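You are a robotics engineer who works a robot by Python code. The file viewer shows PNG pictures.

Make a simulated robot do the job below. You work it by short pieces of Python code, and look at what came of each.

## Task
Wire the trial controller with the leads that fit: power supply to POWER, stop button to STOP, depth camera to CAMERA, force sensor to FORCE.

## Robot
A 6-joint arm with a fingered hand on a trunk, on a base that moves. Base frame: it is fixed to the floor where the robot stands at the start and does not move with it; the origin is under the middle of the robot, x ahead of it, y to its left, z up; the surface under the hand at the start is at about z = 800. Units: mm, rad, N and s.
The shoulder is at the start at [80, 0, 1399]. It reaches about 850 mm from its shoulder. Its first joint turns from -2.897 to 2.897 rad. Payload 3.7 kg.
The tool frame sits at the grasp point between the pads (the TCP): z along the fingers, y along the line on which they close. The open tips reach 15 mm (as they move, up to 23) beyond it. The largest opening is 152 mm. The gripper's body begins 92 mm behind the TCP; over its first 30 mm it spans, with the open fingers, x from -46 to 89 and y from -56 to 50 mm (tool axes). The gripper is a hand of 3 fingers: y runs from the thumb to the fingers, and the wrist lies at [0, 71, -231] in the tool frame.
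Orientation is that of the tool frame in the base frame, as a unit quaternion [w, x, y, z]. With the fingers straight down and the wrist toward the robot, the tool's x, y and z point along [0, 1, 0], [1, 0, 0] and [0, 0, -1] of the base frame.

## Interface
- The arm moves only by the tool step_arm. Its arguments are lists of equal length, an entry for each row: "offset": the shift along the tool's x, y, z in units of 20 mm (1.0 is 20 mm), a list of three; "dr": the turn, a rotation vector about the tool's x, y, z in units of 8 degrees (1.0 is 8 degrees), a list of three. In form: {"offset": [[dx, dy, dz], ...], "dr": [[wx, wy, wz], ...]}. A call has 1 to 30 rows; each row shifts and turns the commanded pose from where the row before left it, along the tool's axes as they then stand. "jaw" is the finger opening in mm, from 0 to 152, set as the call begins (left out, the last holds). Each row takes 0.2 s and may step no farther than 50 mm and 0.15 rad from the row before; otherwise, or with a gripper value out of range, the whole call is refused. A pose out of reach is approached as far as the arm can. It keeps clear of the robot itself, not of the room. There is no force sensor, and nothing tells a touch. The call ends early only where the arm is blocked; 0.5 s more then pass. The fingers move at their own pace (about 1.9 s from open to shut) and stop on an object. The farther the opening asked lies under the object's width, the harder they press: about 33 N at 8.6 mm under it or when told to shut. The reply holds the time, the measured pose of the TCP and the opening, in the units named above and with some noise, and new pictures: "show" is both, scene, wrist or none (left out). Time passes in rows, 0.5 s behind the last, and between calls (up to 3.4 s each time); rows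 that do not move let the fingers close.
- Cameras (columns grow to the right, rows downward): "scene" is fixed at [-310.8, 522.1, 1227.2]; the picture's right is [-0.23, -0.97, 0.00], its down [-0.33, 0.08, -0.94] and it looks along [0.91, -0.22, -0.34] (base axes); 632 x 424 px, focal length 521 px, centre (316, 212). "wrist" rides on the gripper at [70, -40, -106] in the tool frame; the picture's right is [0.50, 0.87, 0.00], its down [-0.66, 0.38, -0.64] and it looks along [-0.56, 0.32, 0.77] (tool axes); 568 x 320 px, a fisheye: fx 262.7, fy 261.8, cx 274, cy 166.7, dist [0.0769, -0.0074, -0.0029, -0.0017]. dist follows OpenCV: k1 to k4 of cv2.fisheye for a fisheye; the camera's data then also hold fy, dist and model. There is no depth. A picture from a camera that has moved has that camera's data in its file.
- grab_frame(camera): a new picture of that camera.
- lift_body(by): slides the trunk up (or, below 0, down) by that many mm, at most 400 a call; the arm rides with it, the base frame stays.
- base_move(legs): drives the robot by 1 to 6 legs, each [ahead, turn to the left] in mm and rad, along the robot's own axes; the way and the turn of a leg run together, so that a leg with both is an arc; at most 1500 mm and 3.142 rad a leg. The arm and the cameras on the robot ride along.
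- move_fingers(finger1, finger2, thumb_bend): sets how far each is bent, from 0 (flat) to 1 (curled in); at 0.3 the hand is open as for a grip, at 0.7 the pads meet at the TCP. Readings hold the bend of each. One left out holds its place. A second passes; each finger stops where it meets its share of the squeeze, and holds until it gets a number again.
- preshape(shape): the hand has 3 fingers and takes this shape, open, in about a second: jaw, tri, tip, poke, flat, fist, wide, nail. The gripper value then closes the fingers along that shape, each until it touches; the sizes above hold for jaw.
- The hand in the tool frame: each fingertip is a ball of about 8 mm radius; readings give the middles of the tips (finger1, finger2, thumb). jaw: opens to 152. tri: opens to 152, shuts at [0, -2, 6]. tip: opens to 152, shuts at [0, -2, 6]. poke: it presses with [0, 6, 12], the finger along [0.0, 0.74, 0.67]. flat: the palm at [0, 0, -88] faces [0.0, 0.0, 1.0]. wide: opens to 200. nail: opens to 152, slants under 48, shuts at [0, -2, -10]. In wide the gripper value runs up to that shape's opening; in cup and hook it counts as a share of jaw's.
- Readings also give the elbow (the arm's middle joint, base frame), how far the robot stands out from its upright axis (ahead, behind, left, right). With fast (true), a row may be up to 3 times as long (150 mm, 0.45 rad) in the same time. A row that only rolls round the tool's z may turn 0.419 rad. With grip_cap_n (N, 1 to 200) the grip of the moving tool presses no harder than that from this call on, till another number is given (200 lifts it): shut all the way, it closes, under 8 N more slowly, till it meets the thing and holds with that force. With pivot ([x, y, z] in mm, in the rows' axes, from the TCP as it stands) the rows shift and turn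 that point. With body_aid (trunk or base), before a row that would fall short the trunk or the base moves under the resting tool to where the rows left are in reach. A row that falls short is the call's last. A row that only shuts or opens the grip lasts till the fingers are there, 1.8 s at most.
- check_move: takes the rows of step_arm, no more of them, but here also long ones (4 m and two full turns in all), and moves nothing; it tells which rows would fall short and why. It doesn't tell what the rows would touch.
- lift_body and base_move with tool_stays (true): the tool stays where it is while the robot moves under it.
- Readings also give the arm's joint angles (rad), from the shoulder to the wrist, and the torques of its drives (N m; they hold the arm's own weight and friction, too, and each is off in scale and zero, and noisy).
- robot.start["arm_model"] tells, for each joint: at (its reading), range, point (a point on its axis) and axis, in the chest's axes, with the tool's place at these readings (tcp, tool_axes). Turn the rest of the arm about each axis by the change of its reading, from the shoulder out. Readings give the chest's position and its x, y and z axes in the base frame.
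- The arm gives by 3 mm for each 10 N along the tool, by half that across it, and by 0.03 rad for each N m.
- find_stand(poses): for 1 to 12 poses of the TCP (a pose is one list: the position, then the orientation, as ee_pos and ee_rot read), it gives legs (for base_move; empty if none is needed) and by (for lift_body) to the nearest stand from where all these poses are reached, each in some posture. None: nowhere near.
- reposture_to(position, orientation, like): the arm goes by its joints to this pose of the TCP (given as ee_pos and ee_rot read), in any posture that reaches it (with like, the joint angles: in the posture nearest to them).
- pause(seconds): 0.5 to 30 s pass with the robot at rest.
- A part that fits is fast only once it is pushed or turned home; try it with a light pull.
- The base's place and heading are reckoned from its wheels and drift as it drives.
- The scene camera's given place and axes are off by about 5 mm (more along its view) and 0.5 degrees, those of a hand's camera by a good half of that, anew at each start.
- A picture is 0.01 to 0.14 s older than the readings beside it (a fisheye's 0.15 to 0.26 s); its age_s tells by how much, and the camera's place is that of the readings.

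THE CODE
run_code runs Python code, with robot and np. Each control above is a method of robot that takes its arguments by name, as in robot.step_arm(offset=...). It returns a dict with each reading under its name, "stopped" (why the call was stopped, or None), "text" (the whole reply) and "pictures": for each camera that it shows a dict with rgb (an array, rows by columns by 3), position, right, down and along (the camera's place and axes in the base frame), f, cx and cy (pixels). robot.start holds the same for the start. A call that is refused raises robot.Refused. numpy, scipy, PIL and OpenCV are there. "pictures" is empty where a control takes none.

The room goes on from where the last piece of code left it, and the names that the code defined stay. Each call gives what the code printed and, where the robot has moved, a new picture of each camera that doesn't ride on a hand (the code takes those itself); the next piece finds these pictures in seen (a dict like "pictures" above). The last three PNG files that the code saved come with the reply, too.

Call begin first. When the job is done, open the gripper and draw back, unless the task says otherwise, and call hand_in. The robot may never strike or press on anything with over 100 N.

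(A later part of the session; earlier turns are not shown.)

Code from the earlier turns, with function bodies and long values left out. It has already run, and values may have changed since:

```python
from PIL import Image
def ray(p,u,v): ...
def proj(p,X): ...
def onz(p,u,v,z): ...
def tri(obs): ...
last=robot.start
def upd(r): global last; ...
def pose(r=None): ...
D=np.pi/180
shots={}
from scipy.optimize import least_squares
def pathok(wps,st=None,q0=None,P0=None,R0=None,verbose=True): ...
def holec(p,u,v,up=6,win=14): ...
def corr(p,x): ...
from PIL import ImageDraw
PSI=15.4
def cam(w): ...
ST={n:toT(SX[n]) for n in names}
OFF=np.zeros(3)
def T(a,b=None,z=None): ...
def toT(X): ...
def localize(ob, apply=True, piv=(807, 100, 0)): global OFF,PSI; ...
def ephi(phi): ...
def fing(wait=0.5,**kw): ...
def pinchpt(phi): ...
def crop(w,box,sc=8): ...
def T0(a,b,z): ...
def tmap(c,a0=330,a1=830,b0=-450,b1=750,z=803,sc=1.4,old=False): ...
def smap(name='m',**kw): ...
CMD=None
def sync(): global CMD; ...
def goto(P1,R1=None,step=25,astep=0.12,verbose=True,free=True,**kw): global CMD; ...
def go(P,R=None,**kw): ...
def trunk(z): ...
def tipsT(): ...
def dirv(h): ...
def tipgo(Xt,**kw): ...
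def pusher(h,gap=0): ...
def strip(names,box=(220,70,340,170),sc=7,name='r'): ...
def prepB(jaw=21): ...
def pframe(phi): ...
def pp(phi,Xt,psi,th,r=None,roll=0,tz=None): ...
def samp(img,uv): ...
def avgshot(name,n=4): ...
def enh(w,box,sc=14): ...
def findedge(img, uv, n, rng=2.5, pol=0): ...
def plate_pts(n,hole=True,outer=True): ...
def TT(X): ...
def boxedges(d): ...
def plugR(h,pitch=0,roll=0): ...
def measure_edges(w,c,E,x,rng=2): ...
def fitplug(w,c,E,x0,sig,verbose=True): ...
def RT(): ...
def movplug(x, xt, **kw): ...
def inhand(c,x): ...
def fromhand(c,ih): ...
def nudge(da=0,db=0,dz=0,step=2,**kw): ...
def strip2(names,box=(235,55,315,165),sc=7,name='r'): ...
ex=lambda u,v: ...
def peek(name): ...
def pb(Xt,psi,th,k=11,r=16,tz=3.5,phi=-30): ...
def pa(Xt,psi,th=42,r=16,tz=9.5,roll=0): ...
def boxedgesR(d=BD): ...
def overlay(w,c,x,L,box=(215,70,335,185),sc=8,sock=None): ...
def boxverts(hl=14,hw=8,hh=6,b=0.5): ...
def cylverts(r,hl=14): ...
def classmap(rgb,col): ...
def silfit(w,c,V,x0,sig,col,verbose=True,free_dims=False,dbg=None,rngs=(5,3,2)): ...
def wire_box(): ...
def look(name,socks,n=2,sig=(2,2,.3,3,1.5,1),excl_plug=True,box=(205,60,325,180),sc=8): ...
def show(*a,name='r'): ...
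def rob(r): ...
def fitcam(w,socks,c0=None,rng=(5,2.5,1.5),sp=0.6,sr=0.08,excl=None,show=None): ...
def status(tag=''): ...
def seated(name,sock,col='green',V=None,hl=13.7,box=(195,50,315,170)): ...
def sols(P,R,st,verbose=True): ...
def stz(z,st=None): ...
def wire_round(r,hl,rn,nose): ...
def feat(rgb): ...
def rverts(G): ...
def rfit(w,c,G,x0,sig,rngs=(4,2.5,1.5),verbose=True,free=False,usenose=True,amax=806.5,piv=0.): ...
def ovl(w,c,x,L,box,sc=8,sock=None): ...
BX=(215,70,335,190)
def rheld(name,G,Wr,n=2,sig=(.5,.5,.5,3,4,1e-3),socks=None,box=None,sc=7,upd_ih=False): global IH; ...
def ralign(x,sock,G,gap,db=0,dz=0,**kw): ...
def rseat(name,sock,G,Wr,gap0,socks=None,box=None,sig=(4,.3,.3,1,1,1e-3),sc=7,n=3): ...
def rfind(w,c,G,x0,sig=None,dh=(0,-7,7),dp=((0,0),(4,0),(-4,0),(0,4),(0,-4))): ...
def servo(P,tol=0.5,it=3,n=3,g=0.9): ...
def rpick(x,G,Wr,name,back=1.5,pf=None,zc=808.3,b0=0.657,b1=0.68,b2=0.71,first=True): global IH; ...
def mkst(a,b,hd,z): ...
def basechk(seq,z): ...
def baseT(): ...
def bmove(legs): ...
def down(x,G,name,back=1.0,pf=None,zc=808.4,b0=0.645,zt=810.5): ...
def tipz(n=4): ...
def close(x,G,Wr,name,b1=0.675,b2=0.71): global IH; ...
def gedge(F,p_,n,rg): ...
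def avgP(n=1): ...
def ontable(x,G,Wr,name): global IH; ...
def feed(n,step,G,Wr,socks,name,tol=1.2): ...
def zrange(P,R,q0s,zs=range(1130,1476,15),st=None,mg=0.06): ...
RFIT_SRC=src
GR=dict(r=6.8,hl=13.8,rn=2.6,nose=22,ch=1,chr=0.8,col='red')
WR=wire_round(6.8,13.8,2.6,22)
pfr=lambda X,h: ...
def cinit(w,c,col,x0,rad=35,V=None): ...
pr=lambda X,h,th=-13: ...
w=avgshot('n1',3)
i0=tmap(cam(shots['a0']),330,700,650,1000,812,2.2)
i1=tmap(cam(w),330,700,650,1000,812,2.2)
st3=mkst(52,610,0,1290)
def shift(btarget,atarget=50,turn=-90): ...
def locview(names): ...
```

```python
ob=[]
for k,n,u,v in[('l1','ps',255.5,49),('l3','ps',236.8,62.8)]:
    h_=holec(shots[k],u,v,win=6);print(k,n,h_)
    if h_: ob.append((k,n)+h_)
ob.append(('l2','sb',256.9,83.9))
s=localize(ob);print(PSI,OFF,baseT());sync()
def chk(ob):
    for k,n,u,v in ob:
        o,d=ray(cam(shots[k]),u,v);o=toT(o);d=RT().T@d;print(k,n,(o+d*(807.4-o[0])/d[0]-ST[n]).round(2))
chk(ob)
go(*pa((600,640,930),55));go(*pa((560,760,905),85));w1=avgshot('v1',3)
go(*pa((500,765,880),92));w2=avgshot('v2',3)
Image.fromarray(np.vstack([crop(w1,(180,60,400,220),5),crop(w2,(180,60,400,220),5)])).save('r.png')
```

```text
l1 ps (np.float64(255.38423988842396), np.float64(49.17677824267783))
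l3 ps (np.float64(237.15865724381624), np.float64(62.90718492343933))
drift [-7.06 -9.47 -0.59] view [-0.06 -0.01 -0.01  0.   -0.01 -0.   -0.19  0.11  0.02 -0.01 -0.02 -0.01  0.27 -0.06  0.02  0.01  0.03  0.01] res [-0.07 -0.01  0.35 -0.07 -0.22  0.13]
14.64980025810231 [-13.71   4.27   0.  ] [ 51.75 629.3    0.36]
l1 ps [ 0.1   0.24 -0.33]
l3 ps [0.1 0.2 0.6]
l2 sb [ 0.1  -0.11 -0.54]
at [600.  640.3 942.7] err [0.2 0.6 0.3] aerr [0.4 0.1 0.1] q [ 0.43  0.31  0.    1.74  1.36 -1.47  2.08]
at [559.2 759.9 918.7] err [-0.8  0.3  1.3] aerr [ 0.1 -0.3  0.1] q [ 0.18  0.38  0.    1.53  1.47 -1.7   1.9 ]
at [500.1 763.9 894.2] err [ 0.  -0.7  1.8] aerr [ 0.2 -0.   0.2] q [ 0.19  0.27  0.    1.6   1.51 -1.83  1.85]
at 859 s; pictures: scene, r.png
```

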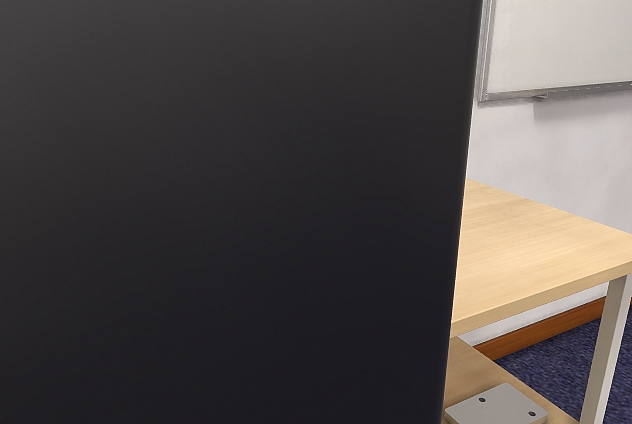

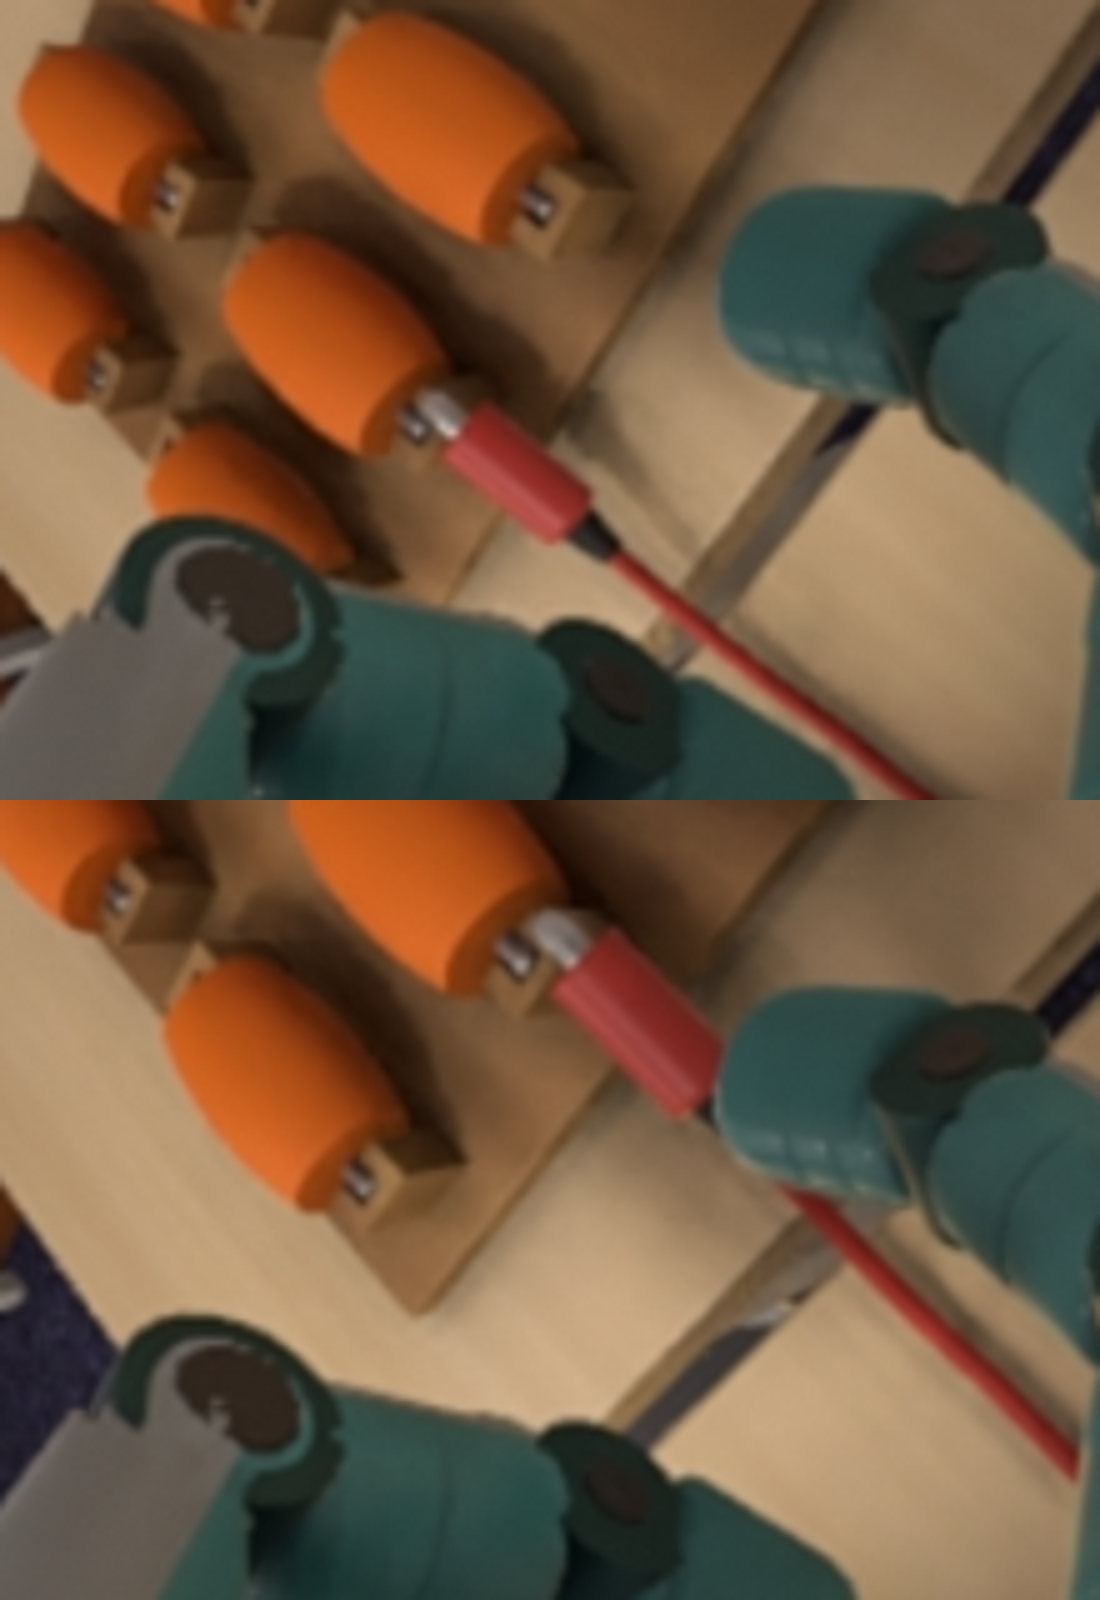

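```python
c1,c2=cam(w1),cam(w2)
for a,b in[((264.5,139.1),(286.5,83.1)),((273.5,145.9),(296.1,91.5)),((294.5,162.6),(319.5,115.5))]:
    X,e=tri([(c1,)+a,(c2,)+b]);print(toT(X).round(1),np.round(e,1))
```

```text
[507.5 818.3 825.9] [0.4 0.4]
[507.6 807.4 824.4] [0.9 0.9]
[502.7 783.9 812.1] [0.9 0.9]
at 859 s; pictures: none, as the robot has not moved
```

```python
trunk(1265)
go(*pa((504,780,850),90));w3=avgshot('v3',3)
def mfit(ws,G,x0,it=2):
    x=np.array(x0,float)
    for k in range(it):
        xs=[rfit(w,cam(w),G,x,[3,3,3,5,5,1e-3],rngs=(5,3,1.5),verbose=False) for w in ws];P=[]
        for s_ in(-12,18):
            X,e=tri([(cam(w),)+tuple(proj(cam(w),T(xx[:3]+plugR(*xx[3:])[:,0]*s_))) for w,xx in zip(ws,xs)]);P.append(toT(X))
        d=P[1]-P[0];d/=np.linalg.norm(d);x=np.r_[(P[0]*18+P[1]*12)/30,np.arctan2(d[1],d[0])/D,np.arcsin(d[2])/D,0];print(x.round(1),np.round(e,1),[w['score'] for w in ws])
    return x
x=mfit([w1,w2,w3],GR,[505,796,817,85,22,0],3)
Image.fromarray(np.hstack([ovl(w,cam(w),x,WR,b_,7) for w,b_ in[(w1,(245,110,325,190)),(w3,(255,70,345,150))]])).save('r.png')
```

```text
trunk 1268.4 None elbow [260. 604. 951.]
at [504.5 778.8 861.1] err [ 0.5 -0.8 -1.3] aerr [-0.2  0.2  0.1] q [ 0.15  0.25  0.    1.6   1.48 -1.75  1.84]
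[505.8 795.4 820.6  78.7  23.6   0. ] [0.5 0.2 0.5] [53, 66, 75]
[505.8 795.4 820.7  80.7  20.    0. ] [0.1 0.2 0.3] [49, 57, 71]
[506.1 795.2 821.1  79.   22.8   0. ] [0.2 0.2 0.3] [51, 59, 71]
at 862 s; pictures: scene, r.png
```

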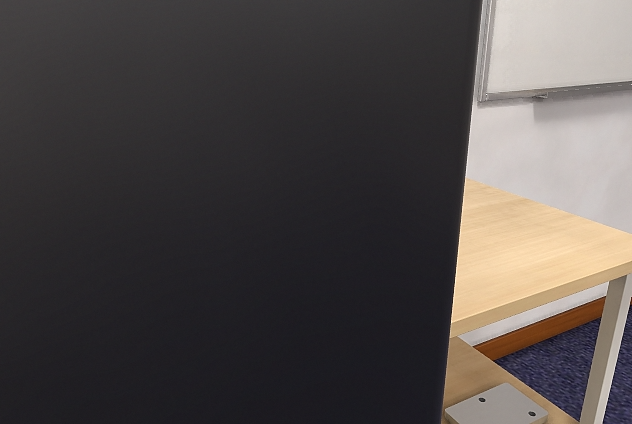

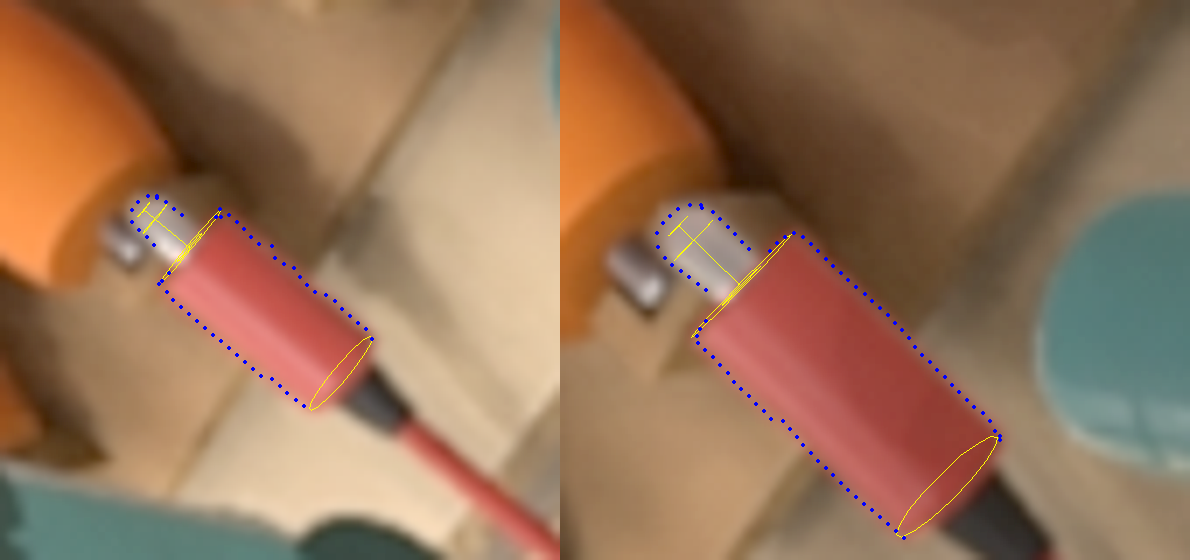

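```python
print(rfit(w3,cam(w3),GR,x,[1,1,.3,3,2,1e-3],free=True,rngs=(3,2,1.5)))
GR=dict(r=6.9,hl=13.8,rn=2.7,nose=24,ch=1.3,chr=1.0,col='red');WR=wire_round(6.9,13.8,2.7,24)
x=mfit([w1,w2,w3],GR,x,2)
Rp=plugR(82,22);C=x[:3]-2.5*Rp[:,0]+1*Rp[:,2]
pf2=lambda X,h:pa(X,h,th=60,r=14,tz=6.3)
pathok([pf2(C+[0,-8,25],82),pf2(C,82)])
```

```text
rfit [506.41 795.05 821.05  78.79  24.     0.  ] n 65 20 mad 0.17 [0.08 0.34 1.16 0.37]
[506.41 795.05 821.05  78.79  24.     0.  ]
[505.4 795.1 819.5  80.1  21.1   0. ] [0.1 0.2 0.2] [53, 57, 78]
[505.6 795.  820.1  82.3  17.    0. ] [0.1 0.2 0.3] [52, 64, 73]
  q [ 0.23  0.16  0.    1.43  1.75 -1.65  1.61] worst 0.0 margin 0.28 jump 0.06 elbow [216. 607. 937.] min 937
  q [ 0.21  0.17  0.    1.33  1.74 -1.64  1.51] worst 0.0 margin 0.28 jump 0.06 elbow [219. 609. 938.] min 937
at 862 s; pictures: none, as the robot has not moved
```

```python
GR.update(r=7.0,nose=24.5,rn=2.8);WR=wire_round(7.0,13.8,2.8,24.5)
x=np.array([505.8,795.1,820.3,81,21,0]);Rp=plugR(81,21);C=x[:3]-3*Rp[:,0]+1*Rp[:,2]
go(*pf2(C+[0,-8,25],81));fing(finger1=0.62,finger2=0.62,wait=0)
go(*pf2(C+[0,-3,8],81),step=5);w4=avgshot('v4',3)
x=mfit([w1,w2,w3,w4],GR,x,2)
Rp=plugR(*x[3:]);C=x[:3]-3*Rp[:,0]+1*Rp[:,2]
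go(*pf2(C,81),step=3);print(servo(pf2(C,81)[0],it=2,tol=.7));status()
w=avgshot('v5',3);c=cam(w);x=rfit(w,c,GR,x,[.7,.7,.7,2,2,1e-3],rngs=(3,2,1.5));w['ov']=ovl(w,c,x,WR,BX,7);show(('v5','ov'))
```

```text
at [506.1 781.  854.9] err [ 1.1 -1.   0.5] aerr [ 0.1  0.1 -0.4] q [ 0.23  0.15  0.    1.45  1.75 -1.63  1.62]
bend [0.62, 0.62, 1.0] tips [[19.9, 12.1, 5.8], [-21.3, 12.4, 5.7], [0.5, 30.3, -39.8]] r [23.29 24.65 30.3 ]
at [504.8 786.7 835.8] err [-0.2 -0.3 -1.6] aerr [-0.2  0.1  0.3] q [ 0.22  0.15  0.    1.38  1.74 -1.63  1.55]
[506.5 794.5 821.8  83.3  15.6   0. ] [0.2 0.2 0.5 0.1] [54, 61, 82, 73]
[506.9 793.9 822.6  83.8  15.2   0. ] [0.4 0.5 0.9 0.2] [58, 65, 82, 72]
at [506.1 788.7 830.1] err [-0.2 -0.1 -1.9] aerr [-0.1  0.2  0.3] q [ 0.21  0.16  0.    1.36  1.74 -1.63  1.52]
[ 0.39  0.6  -0.11]
 tcp [505.9 788.2 832.1] cmd [506.3 789.  832.9] tips [525.4 784.1 818.7 484.6 790.2 818.6] tq [-0.85, 10.8, 1.66, 6.53, 0.96, -0.18, -0.04]
rfit [507.38 793.56 823.43  85.74  11.75   0.  ] n 77 17 mad 0.31
at 868 s; pictures: scene, r.png
```

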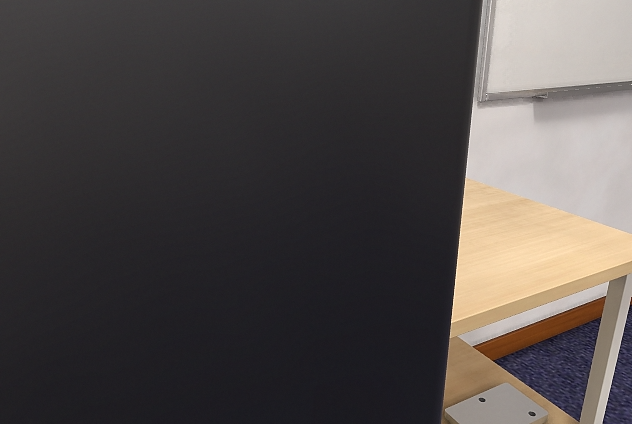

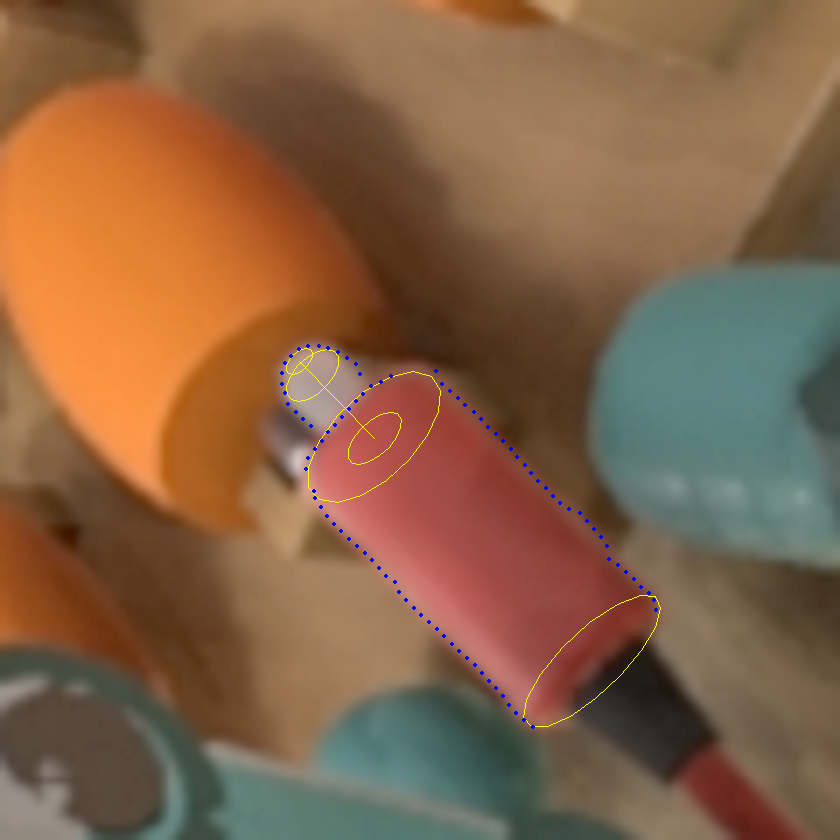

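```python
src=RFIT_SRC.replace("    w['edges']=TG;","    w['corr']=(Pm,N,TG,ISN);w['edges']=TG;");exec(src);RFIT_SRC=src
def jfit(ws,G,x0,sig=(5,5,5,10,10),free=True,it=2):
    x=np.array(x0,float)
    for k in range(it):
        for w in ws: rfit(w,cam(w),G,x,[2,2,2,3,3,1e-3],rngs=(4,2.5,1.5),verbose=False,free=True)
        def f(z):
            r=[];Rm=plugR(z[3],z[4],0);d=z[5:9]
            for i,w in enumerate(ws):
                Pm,N,TG,isn=w['corr'];P=Pm.copy();P[~isn,0]*=1+d[0]/G['hl'];P[~isn,1:]*=1+d[1]/G['r'];P[isn,1:]*=1+d[3]/G['rn'];P[isn,0]+=d[2]*(P[isn,0]-G['hl'])/(G['nose']-G['hl'])
                c=corr(cam(w),np.r_[z[10+3*i:13+3*i],0,0,0])
                r.append(rob((((proj(c,TT(z[:3]+P@Rm.T))-TG)*N).sum(1)+z[9]*(~isn))/0.4))
            return np.r_[np.concatenate(r),(z[:5]-np.array(x0)[:5])/sig,d/(2 if free else 1e-3),z[9]/.4,z[10:]/0.4]
        s=least_squares(f,np.r_[x[:5],np.zeros(5+3*len(ws))]);x=np.r_[s.x[:5],0]
        print(x.round(1),'sd',np.sqrt(np.diag(np.linalg.inv(s.jac.T@s.jac)))[:5].round(1),'dims',s.x[5:10].round(2))
    return x
x=jfit([w1,w2,w3,w4,w],GR,[506.5,794.5,821.5,84,15,0])
```

```text
[506.5 795.1 821.8  81.   19.9   0. ] sd [0.5 0.5 0.8 0.5 0.8] dims [ 0.39  0.68 -1.72  0.13 -0.81]
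[506.5 795.1 821.7  80.9  19.9   0. ] sd [0.5 0.5 0.8 0.5 0.8] dims [ 0.4   0.66 -1.67  0.13 -0.73]
at 868 s; pictures: none, as the robot has not moved
```

```python
GR=dict(r=7.15,hl=14,rn=2.8,nose=23,ch=1.3,chr=1.0,col='red');WR=wire_round(7.15,14,2.8,23)
nudge(0.3,1.5,-2.3,step=3);fing(finger1=0.645,finger2=0.645,wait=0);status()
fing(finger1=0.678,finger2=0.678);status()
w=avgshot('v6',3);c=cam(w);x=rfit(w,c,GR,x,[1.5,1.5,.7,3,3,1e-3],rngs=(5,3,2,1.5));w['ov']=ovl(w,c,x,WR,BX,7);w['pl']=enh(w,BX,7);show(('v6','ov'),('v6','pl'))
IH=inhand(c,x)
```

```text
bend [0.64, 0.64, 1.0] tips [[16.8, 9.9, 6.4], [-17.2, 10.0, 6.7], [0.5, 30.3, -39.8]] r [19.5 19.9 30.3]
 tcp [507.8 789.9 830.9] cmd [506.6 790.5 830.6] tips [524.4 787.8 819.1 490.9 793.3 818.9] tq [-0.97, 11.23, 1.61, 7.11, 0.99, -0.15, -0.03]
bend [0.67, 0.68, 1.0] tips [[12.2, 7.3, 6.3], [-10.1, 6.2, 5.4], [0.5, 30.3, -39.8]] r [14.22 11.85 30.3 ]
 tcp [507.7 789.9 831. ] cmd [506.6 790.5 830.6] tips [520.  789.8 821.5 497.9 793.  822.9] tq [-0.55, 10.84, 1.48, 6.85, 0.89, -0.19, -0.07]
rfit [506.13 793.04 821.35  79.86  21.37   0.  ] n 18 10 mad 0.29
at 872 s; pictures: scene, r.png
```

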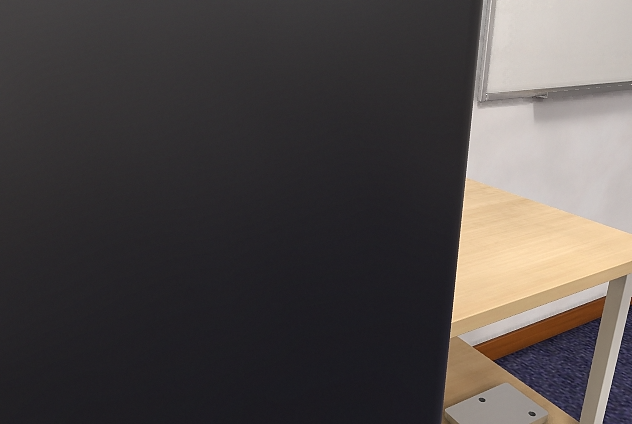

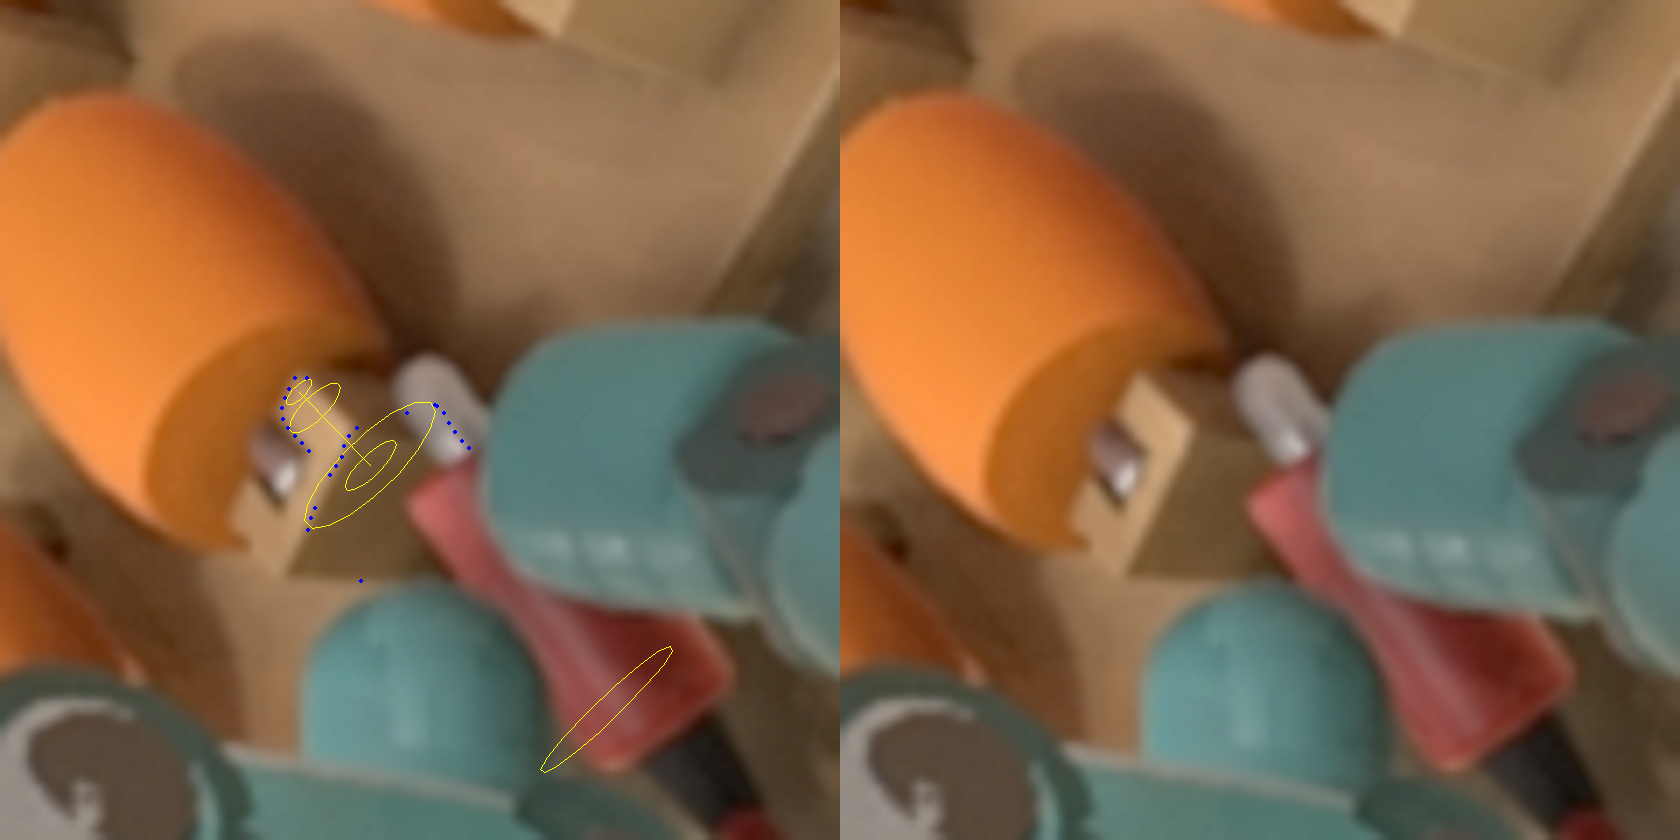

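```python
nudge(0,-6,8,step=3)
w=avgshot('v7',2);w['pl']=enh(w,BX,7);show(('v6','pl'),('v7','pl'));print(last['fingertips'])
```

```text
[[12.2, 7.3, 6.3], [-11.9, 7.2, 5.7], [-0.4, 30.0, -38.8]]
at 874 s; pictures: scene, r.png
```

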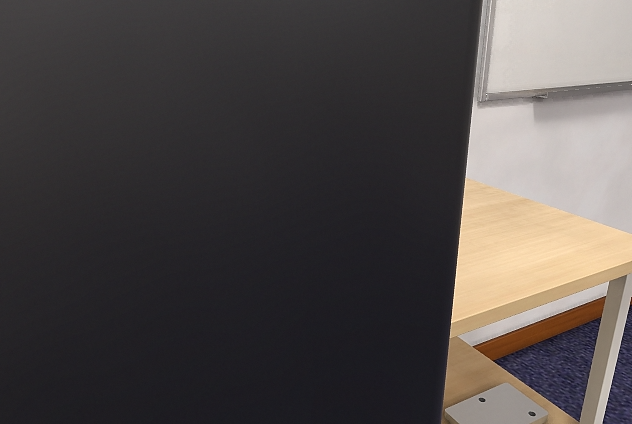

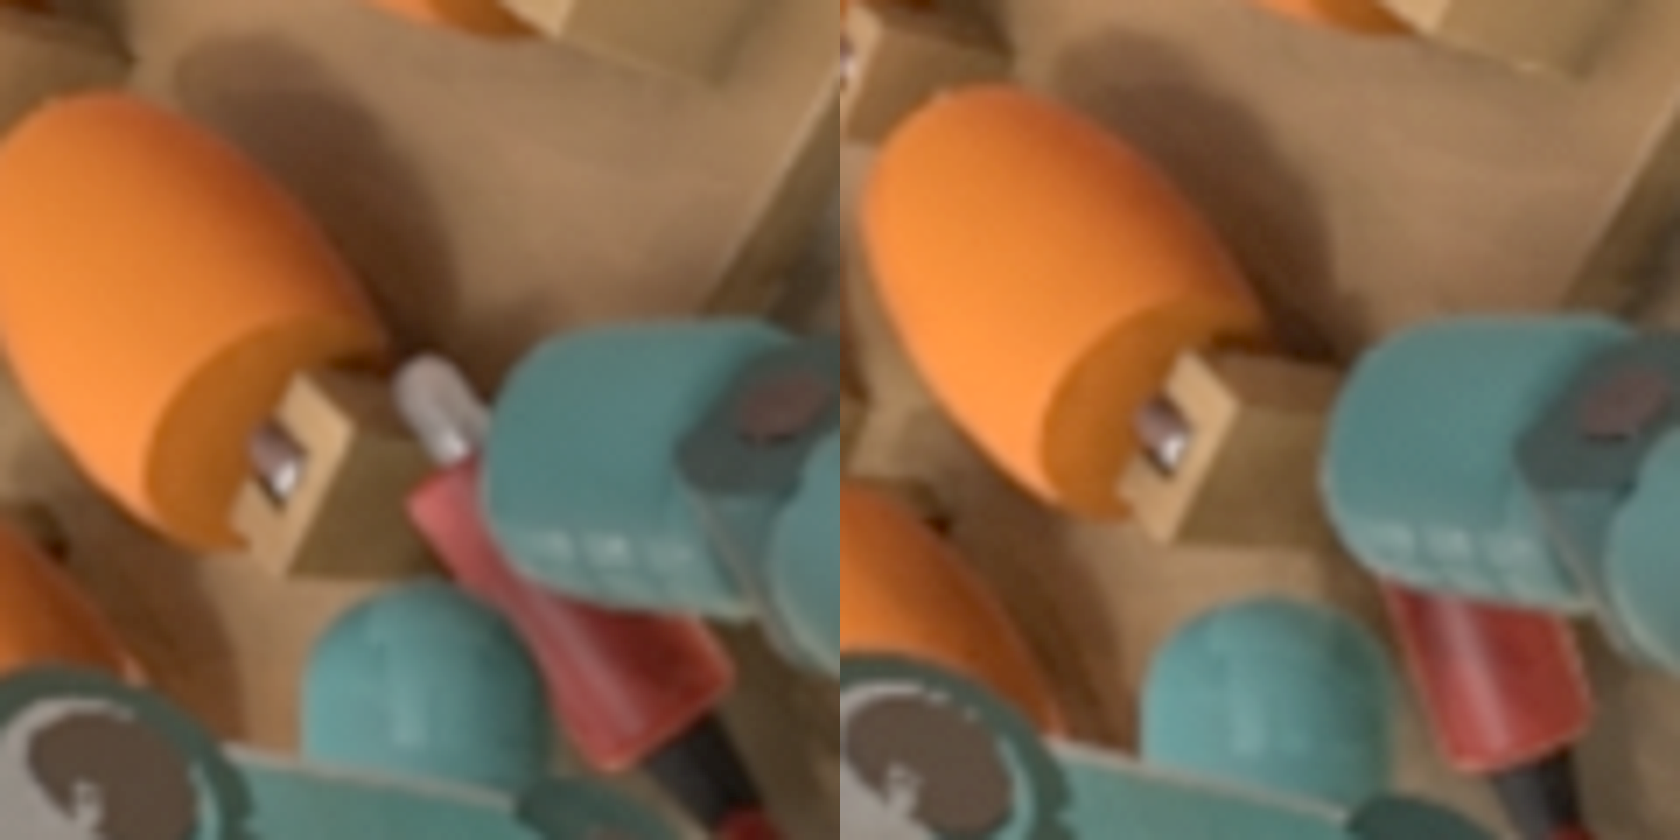

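```python
fing(finger1=0.55,finger2=0.55,wait=0)
go(*pa((520,765,875),85));w1=avgshot('v1',3)
go(*pa((505,770,850),85));w2=avgshot('v2',3)
Image.fromarray(np.hstack([crop(w1,(220,60,370,220),5),crop(w2,(220,60,370,220),5)])).save('r.png')
tmap(cam(w1),450,560,700,850,809,6).save('t.png')
```

```text
bend [0.55, 0.55, 0.99] tips [[32.4, 17.8, 6.3], [-32.7, 18.7, 5.7], [0.3, 29.3, -40.1]] r [36.97 37.67 29.3 ]
at [518.5 763.9 888.5] err [-1.5 -0.7  1.1] aerr [-0.1 -0.1 -0.1] q [ 0.19  0.26  0.    1.7   1.47 -1.71  1.94]
at [504.7 770.1 861.5] err [-0.3  0.5 -0.9] aerr [ 0.2 -0.1 -0.3] q [ 0.18  0.2   0.    1.68  1.46 -1.69  1.87]
at 878 s; pictures: scene, r.png, t.png
```

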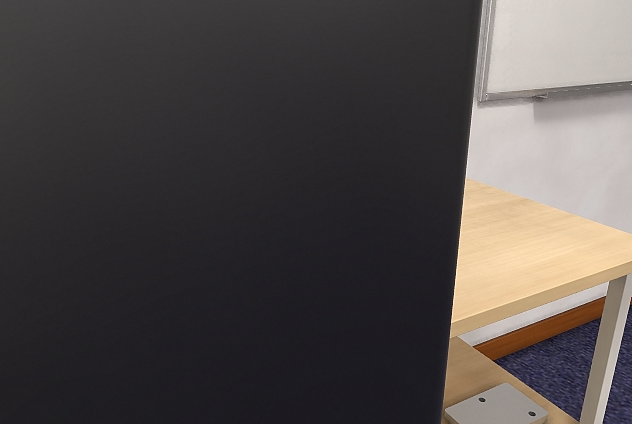

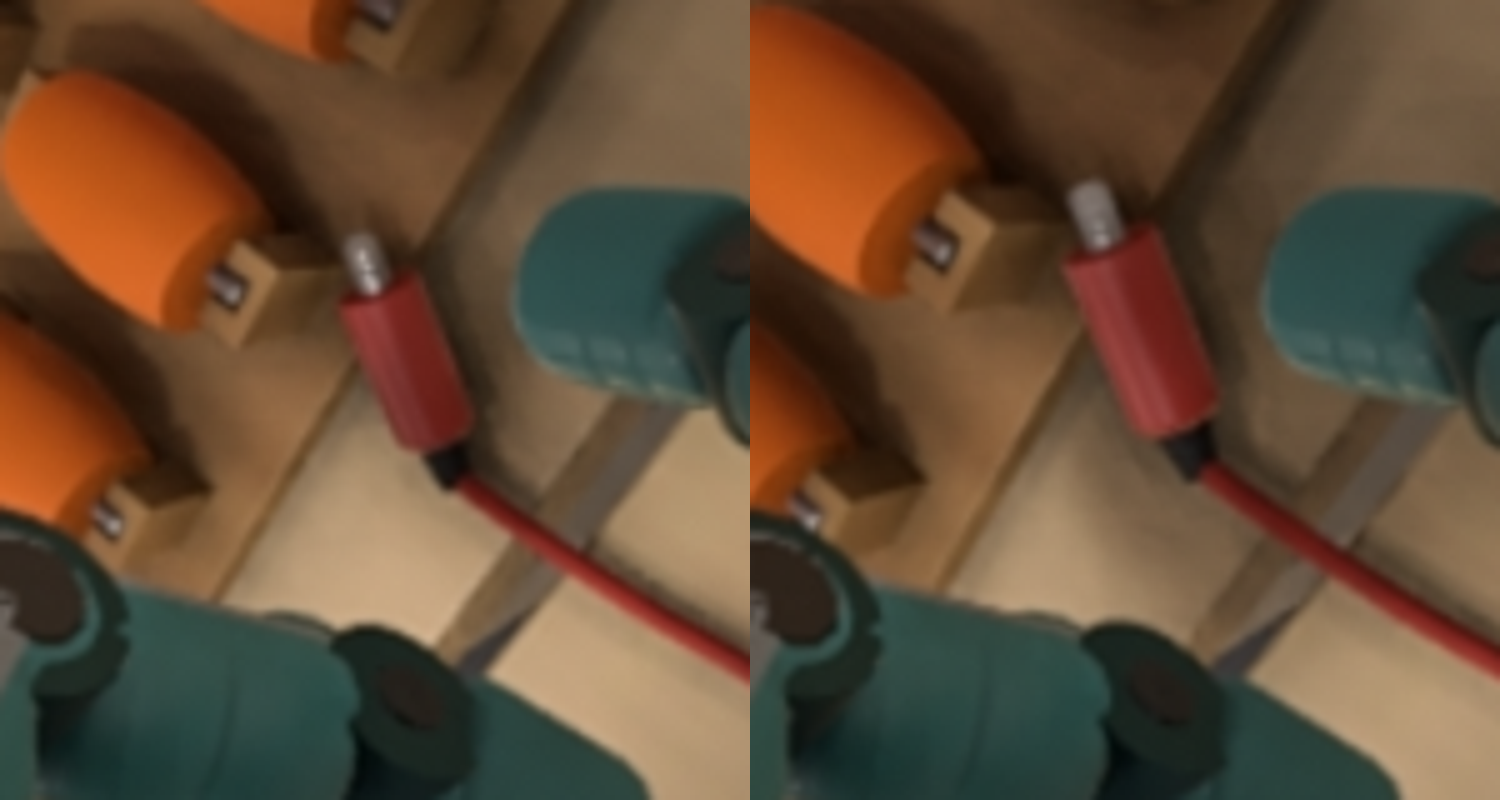

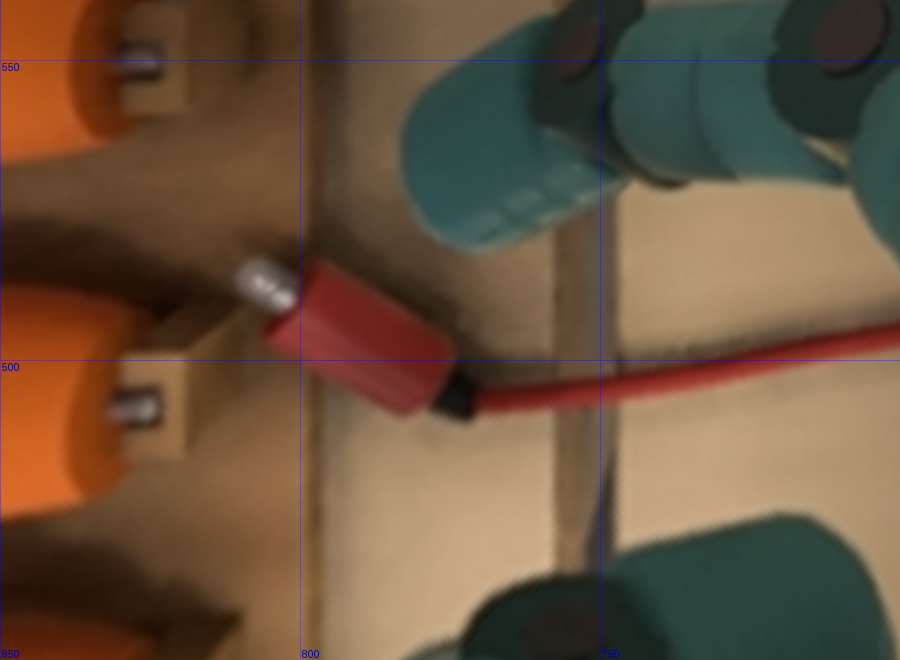

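```python
c1,c2=cam(w1),cam(w2)
X,e=tri([(c1,220+455/5-.4,60+482/5-.4),(c2,220+452/5-.4,60+469/5-.4)]);print(toT(X).round(1),e)
for c_,u,v in[(c1,220+455/5-.4,60+482/5-.4),(c2,220+452/5-.4,60+469/5-.4)]: print(toT(onz(c_,u,v,806)).round(1))
```

```text
[494.4 769.9 812.8] [0.30898764292619885, 0.308987642926342]
[490.7 772.  806. ]
[491.4 771.7 806. ]
at 878 s; pictures: none, as the robot has not moved
```

```python
go(*pa((470,765,850),75));w3=avgshot('v3',3)
go(*pa((492,770,826),75));w4=avgshot('v4',3)
x=jfit([w1,w2,w3,w4],GR,[503,790,811,58,12,0],free=False,it=3)
Image.fromarray(np.hstack([ovl(w4,cam(w4),x,WR,(225,60,345,180),7),ovl(w1,cam(w1),x,WR,(245,80,365,200),7)])).save('r.png')
```

```text
at [469.3 765.  861.5] err [-0.5  0.4 -0.9] aerr [-0.1 -0.2 -0.2] q [ 0.22 -0.    0.    1.94  1.42 -1.57  1.94]
at [492.5 768.7 837.4] err [ 0.7 -0.9 -1. ] aerr [ 0.1 -0.1 -0.1] q [ 0.19  0.05  0.    1.78  1.42 -1.53  1.84]
[503.8 789.7 808.9  48.6  18.7   0. ] sd [0.3 0.4 0.7 0.5 0.7] dims [-0.    0.    0.   -0.   -0.21]
[503.9 789.5 809.3  47.8  19.5   0. ] sd [0.3 0.4 0.7 0.5 0.8] dims [-0.    0.   -0.   -0.   -0.18]
[504.  789.4 809.5  47.7  19.8   0. ] sd [0.3 0.5 0.8 0.5 0.8] dims [-0.    0.    0.   -0.   -0.22]
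at 880 s; pictures: scene, r.png
```

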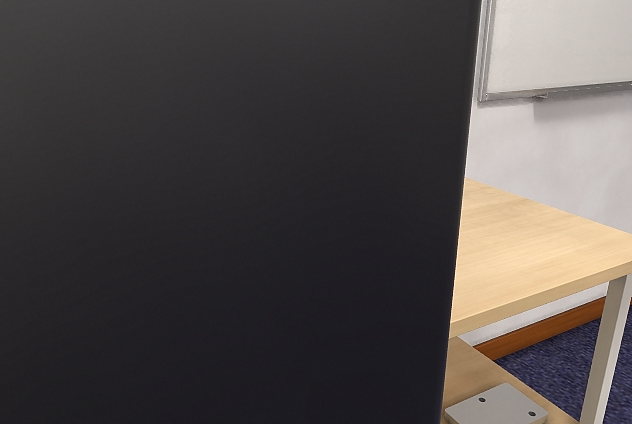

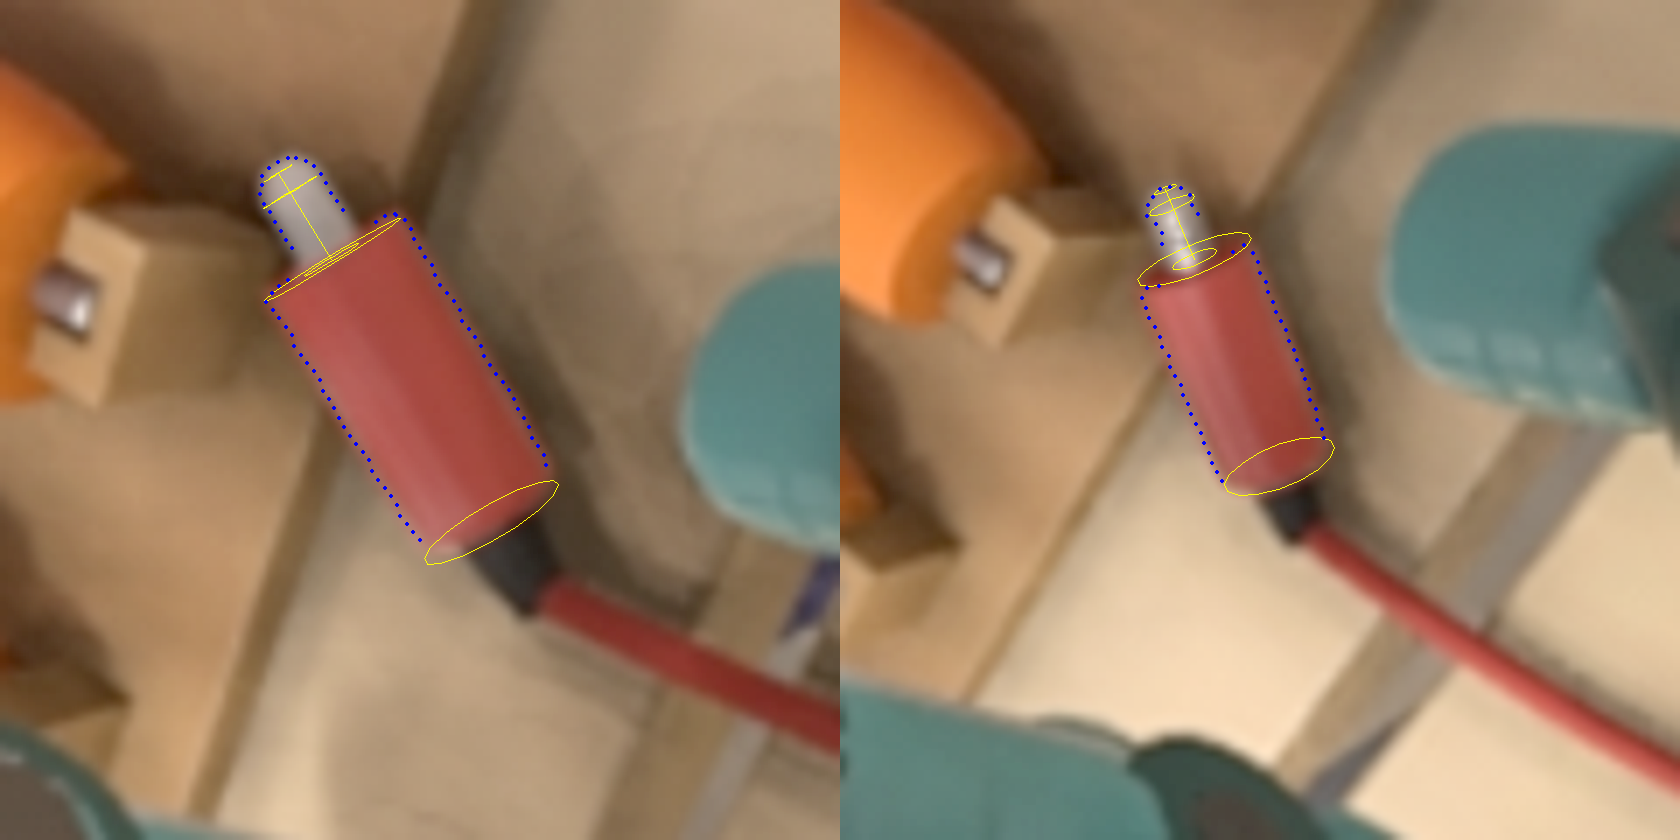

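```python
go(*pa((505,690,845),92));fing(finger1=0.695,finger2=0.695)
w=avgshot('c0',2);c=cam(w);tmap(c,450,570,640,830,802.8,6).save('t.png');status()
```

```text
at [504.5 689.5 859.7] err [-0.5 -0.1  2.3] aerr [-0.1 -0.2  0.3] q [ 0.37  0.34  0.    1.46  1.52 -1.99  1.76]
bend [0.69, 0.69, 1.0] tips [[8.6, 5.9, 5.5], [-9.6, 5.2, 5.9], [-0.2, 29.6, -41.2]] r [10.43 10.92 29.6 ]
 tcp [504.7 689.5 859.4] cmd [504.9 689.6 858. ] tips [513.3 689.1 851.4 495.1 689.2 851.5] tq [-0.64, 13.9, 1.43, 6.57, 0.85, 0.06, 0.01]
at 884 s; pictures: scene, t.png
```

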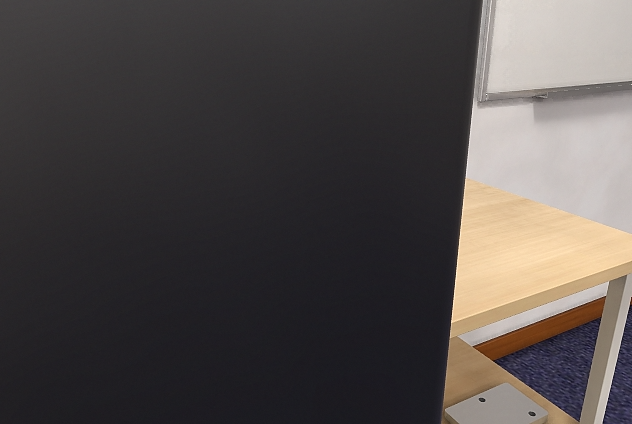

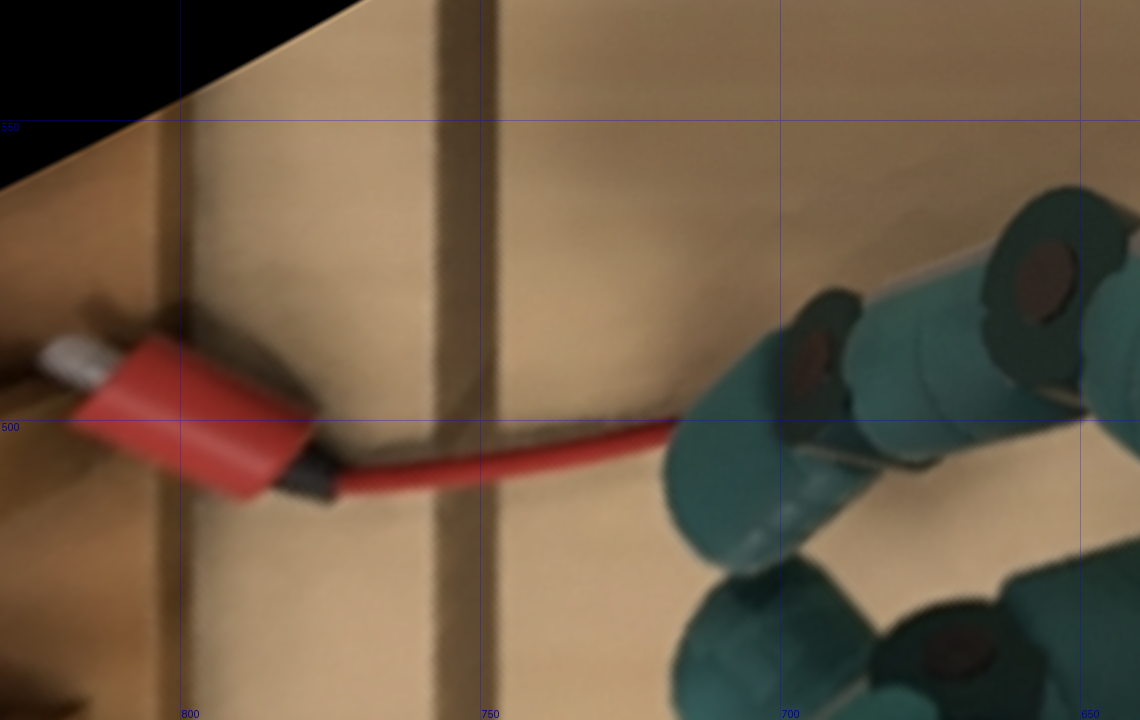

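```python
pd=lambda X,h:pa(X,h,th=30,r=8,tz=6)
fing(finger1=0.705,finger2=0.705,wait=0)
go(*pd((497,722,830),78));go(*pd((497,722,816),78),step=4);status()
w=avgshot('c0',2);c=cam(w);tmap(c,460,540,680,800,802.8,6).save('t.png')
for i in range(4):
    nudge(dz=-2,step=2);upd(robot.pause(seconds=.5));status()
    if tipsT()[:2,2].mean()-(toT(CMD[0])[2]-toT(pose()[0])[2])*0>0 and toT(pose()[0])[2]-toT(CMD[0])[2]>1.8: break
w=avgshot('c1',2);w['pl']=enh(w,(200,70,360,200),6);show(('c1','pl'))
```

```text
bend [0.7, 0.7, 1.0] tips [[8.6, 4.2, 6.2], [-8.4, 4.1, 6.4], [0.6, 29.2, -40.9]] r [ 9.57  9.35 29.21]
at [495.8 723.  837.8] err [-1.3  0.6  0.6] aerr [-0.3 -0.2  0. ] q [ 0.23  0.15  0.    1.82  1.25 -1.72  1.93]
at [496.6 722.2 823.2] err [-0.5 -0.2  0. ] aerr [-0.1 -0.1  0. ] q [ 0.24  0.14  0.    1.77  1.24 -1.7   1.88]
 tcp [496.6 722.2 823.2] cmd [497.  722.4 823.2] tips [504.9 719.9 815.8 488.3 723.6 815.6] tq [-0.99, 10.48, 1.47, 6.93, 0.76, 0.19, -0.07]
 tcp [497.4 721.5 819.5] cmd [497.  722.4 821.2] tips [505.7 719.2 812.1 489.1 722.9 811.9] tq [-0.79, 10.8, 1.56, 6.81, 0.82, 0.14, 0.0]
 tcp [497.8 721.7 817.5] cmd [497.  722.4 819.2] tips [506.1 719.4 810.1 489.5 723.1 809.9] tq [-0.98, 10.61, 1.73, 7.02, 0.87, 0.1, -0.01]
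 tcp [497.5 721.7 818.1] cmd [497.  722.4 817.2] tips [504.5 719.  810.2 490.3 722.8 810.4] tq [-0.72, 9.59, 1.4, 6.27, 0.47, 0.01, 0.01]
 tcp [498.5 722.1 817.4] cmd [497.  722.4 815.2] tips [505.9 719.3 811.2 492.  722.8 810.8] tq [-0.42, 8.88, 1.73, 5.59, 0.23, 0.07, -0.15]
at 892 s; pictures: scene, t.png, r.png
```

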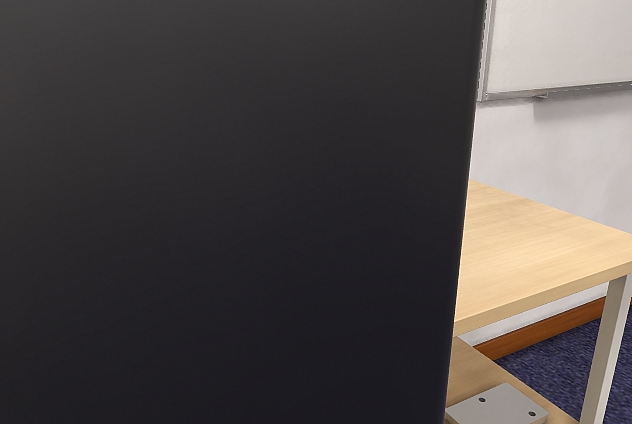

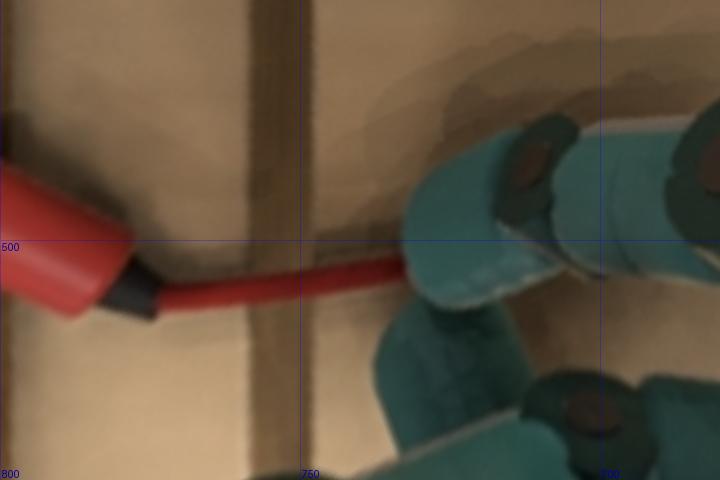

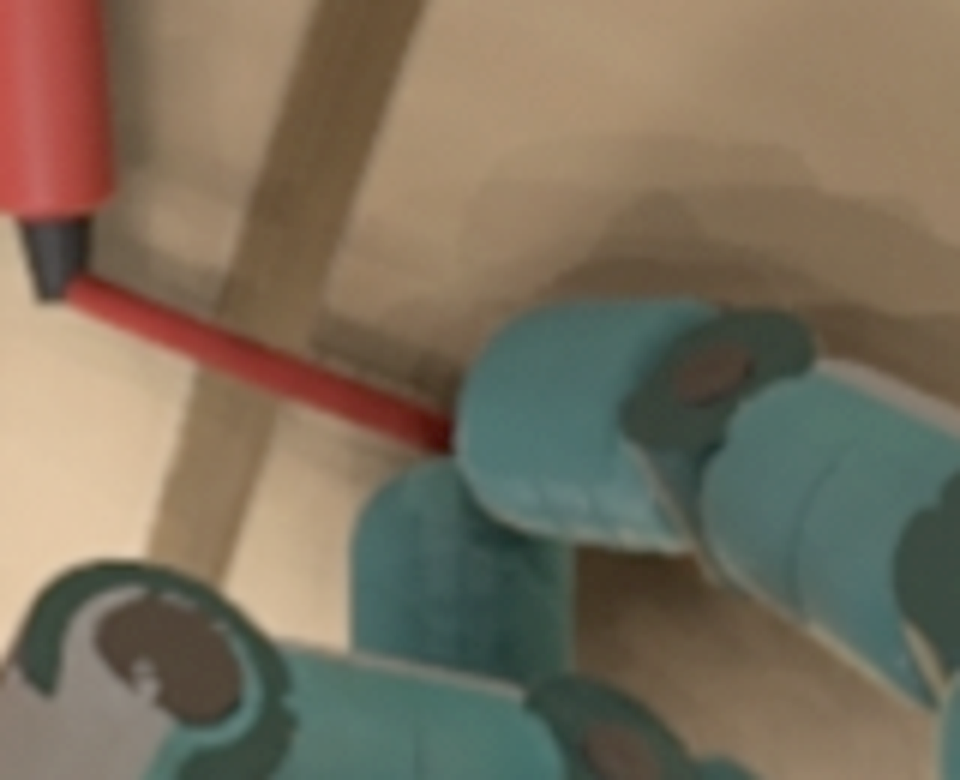

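```python
nudge(4,-25,0.8,step=4)
w=avgshot('c2',2);w['pl']=enh(w,(170,20,360,200),5);show(('c2','pl'));status()
```

```text
tcp [501.1 698.  818.2] cmd [501.  697.4 816. ] tips [506.9 696.3 811.1 493.6 699.  810.3] tq [-0.15, 9.59, 1.59, 5.7, -0.25, -0.02, -0.13]
at 895 s; pictures: scene, r.png
```

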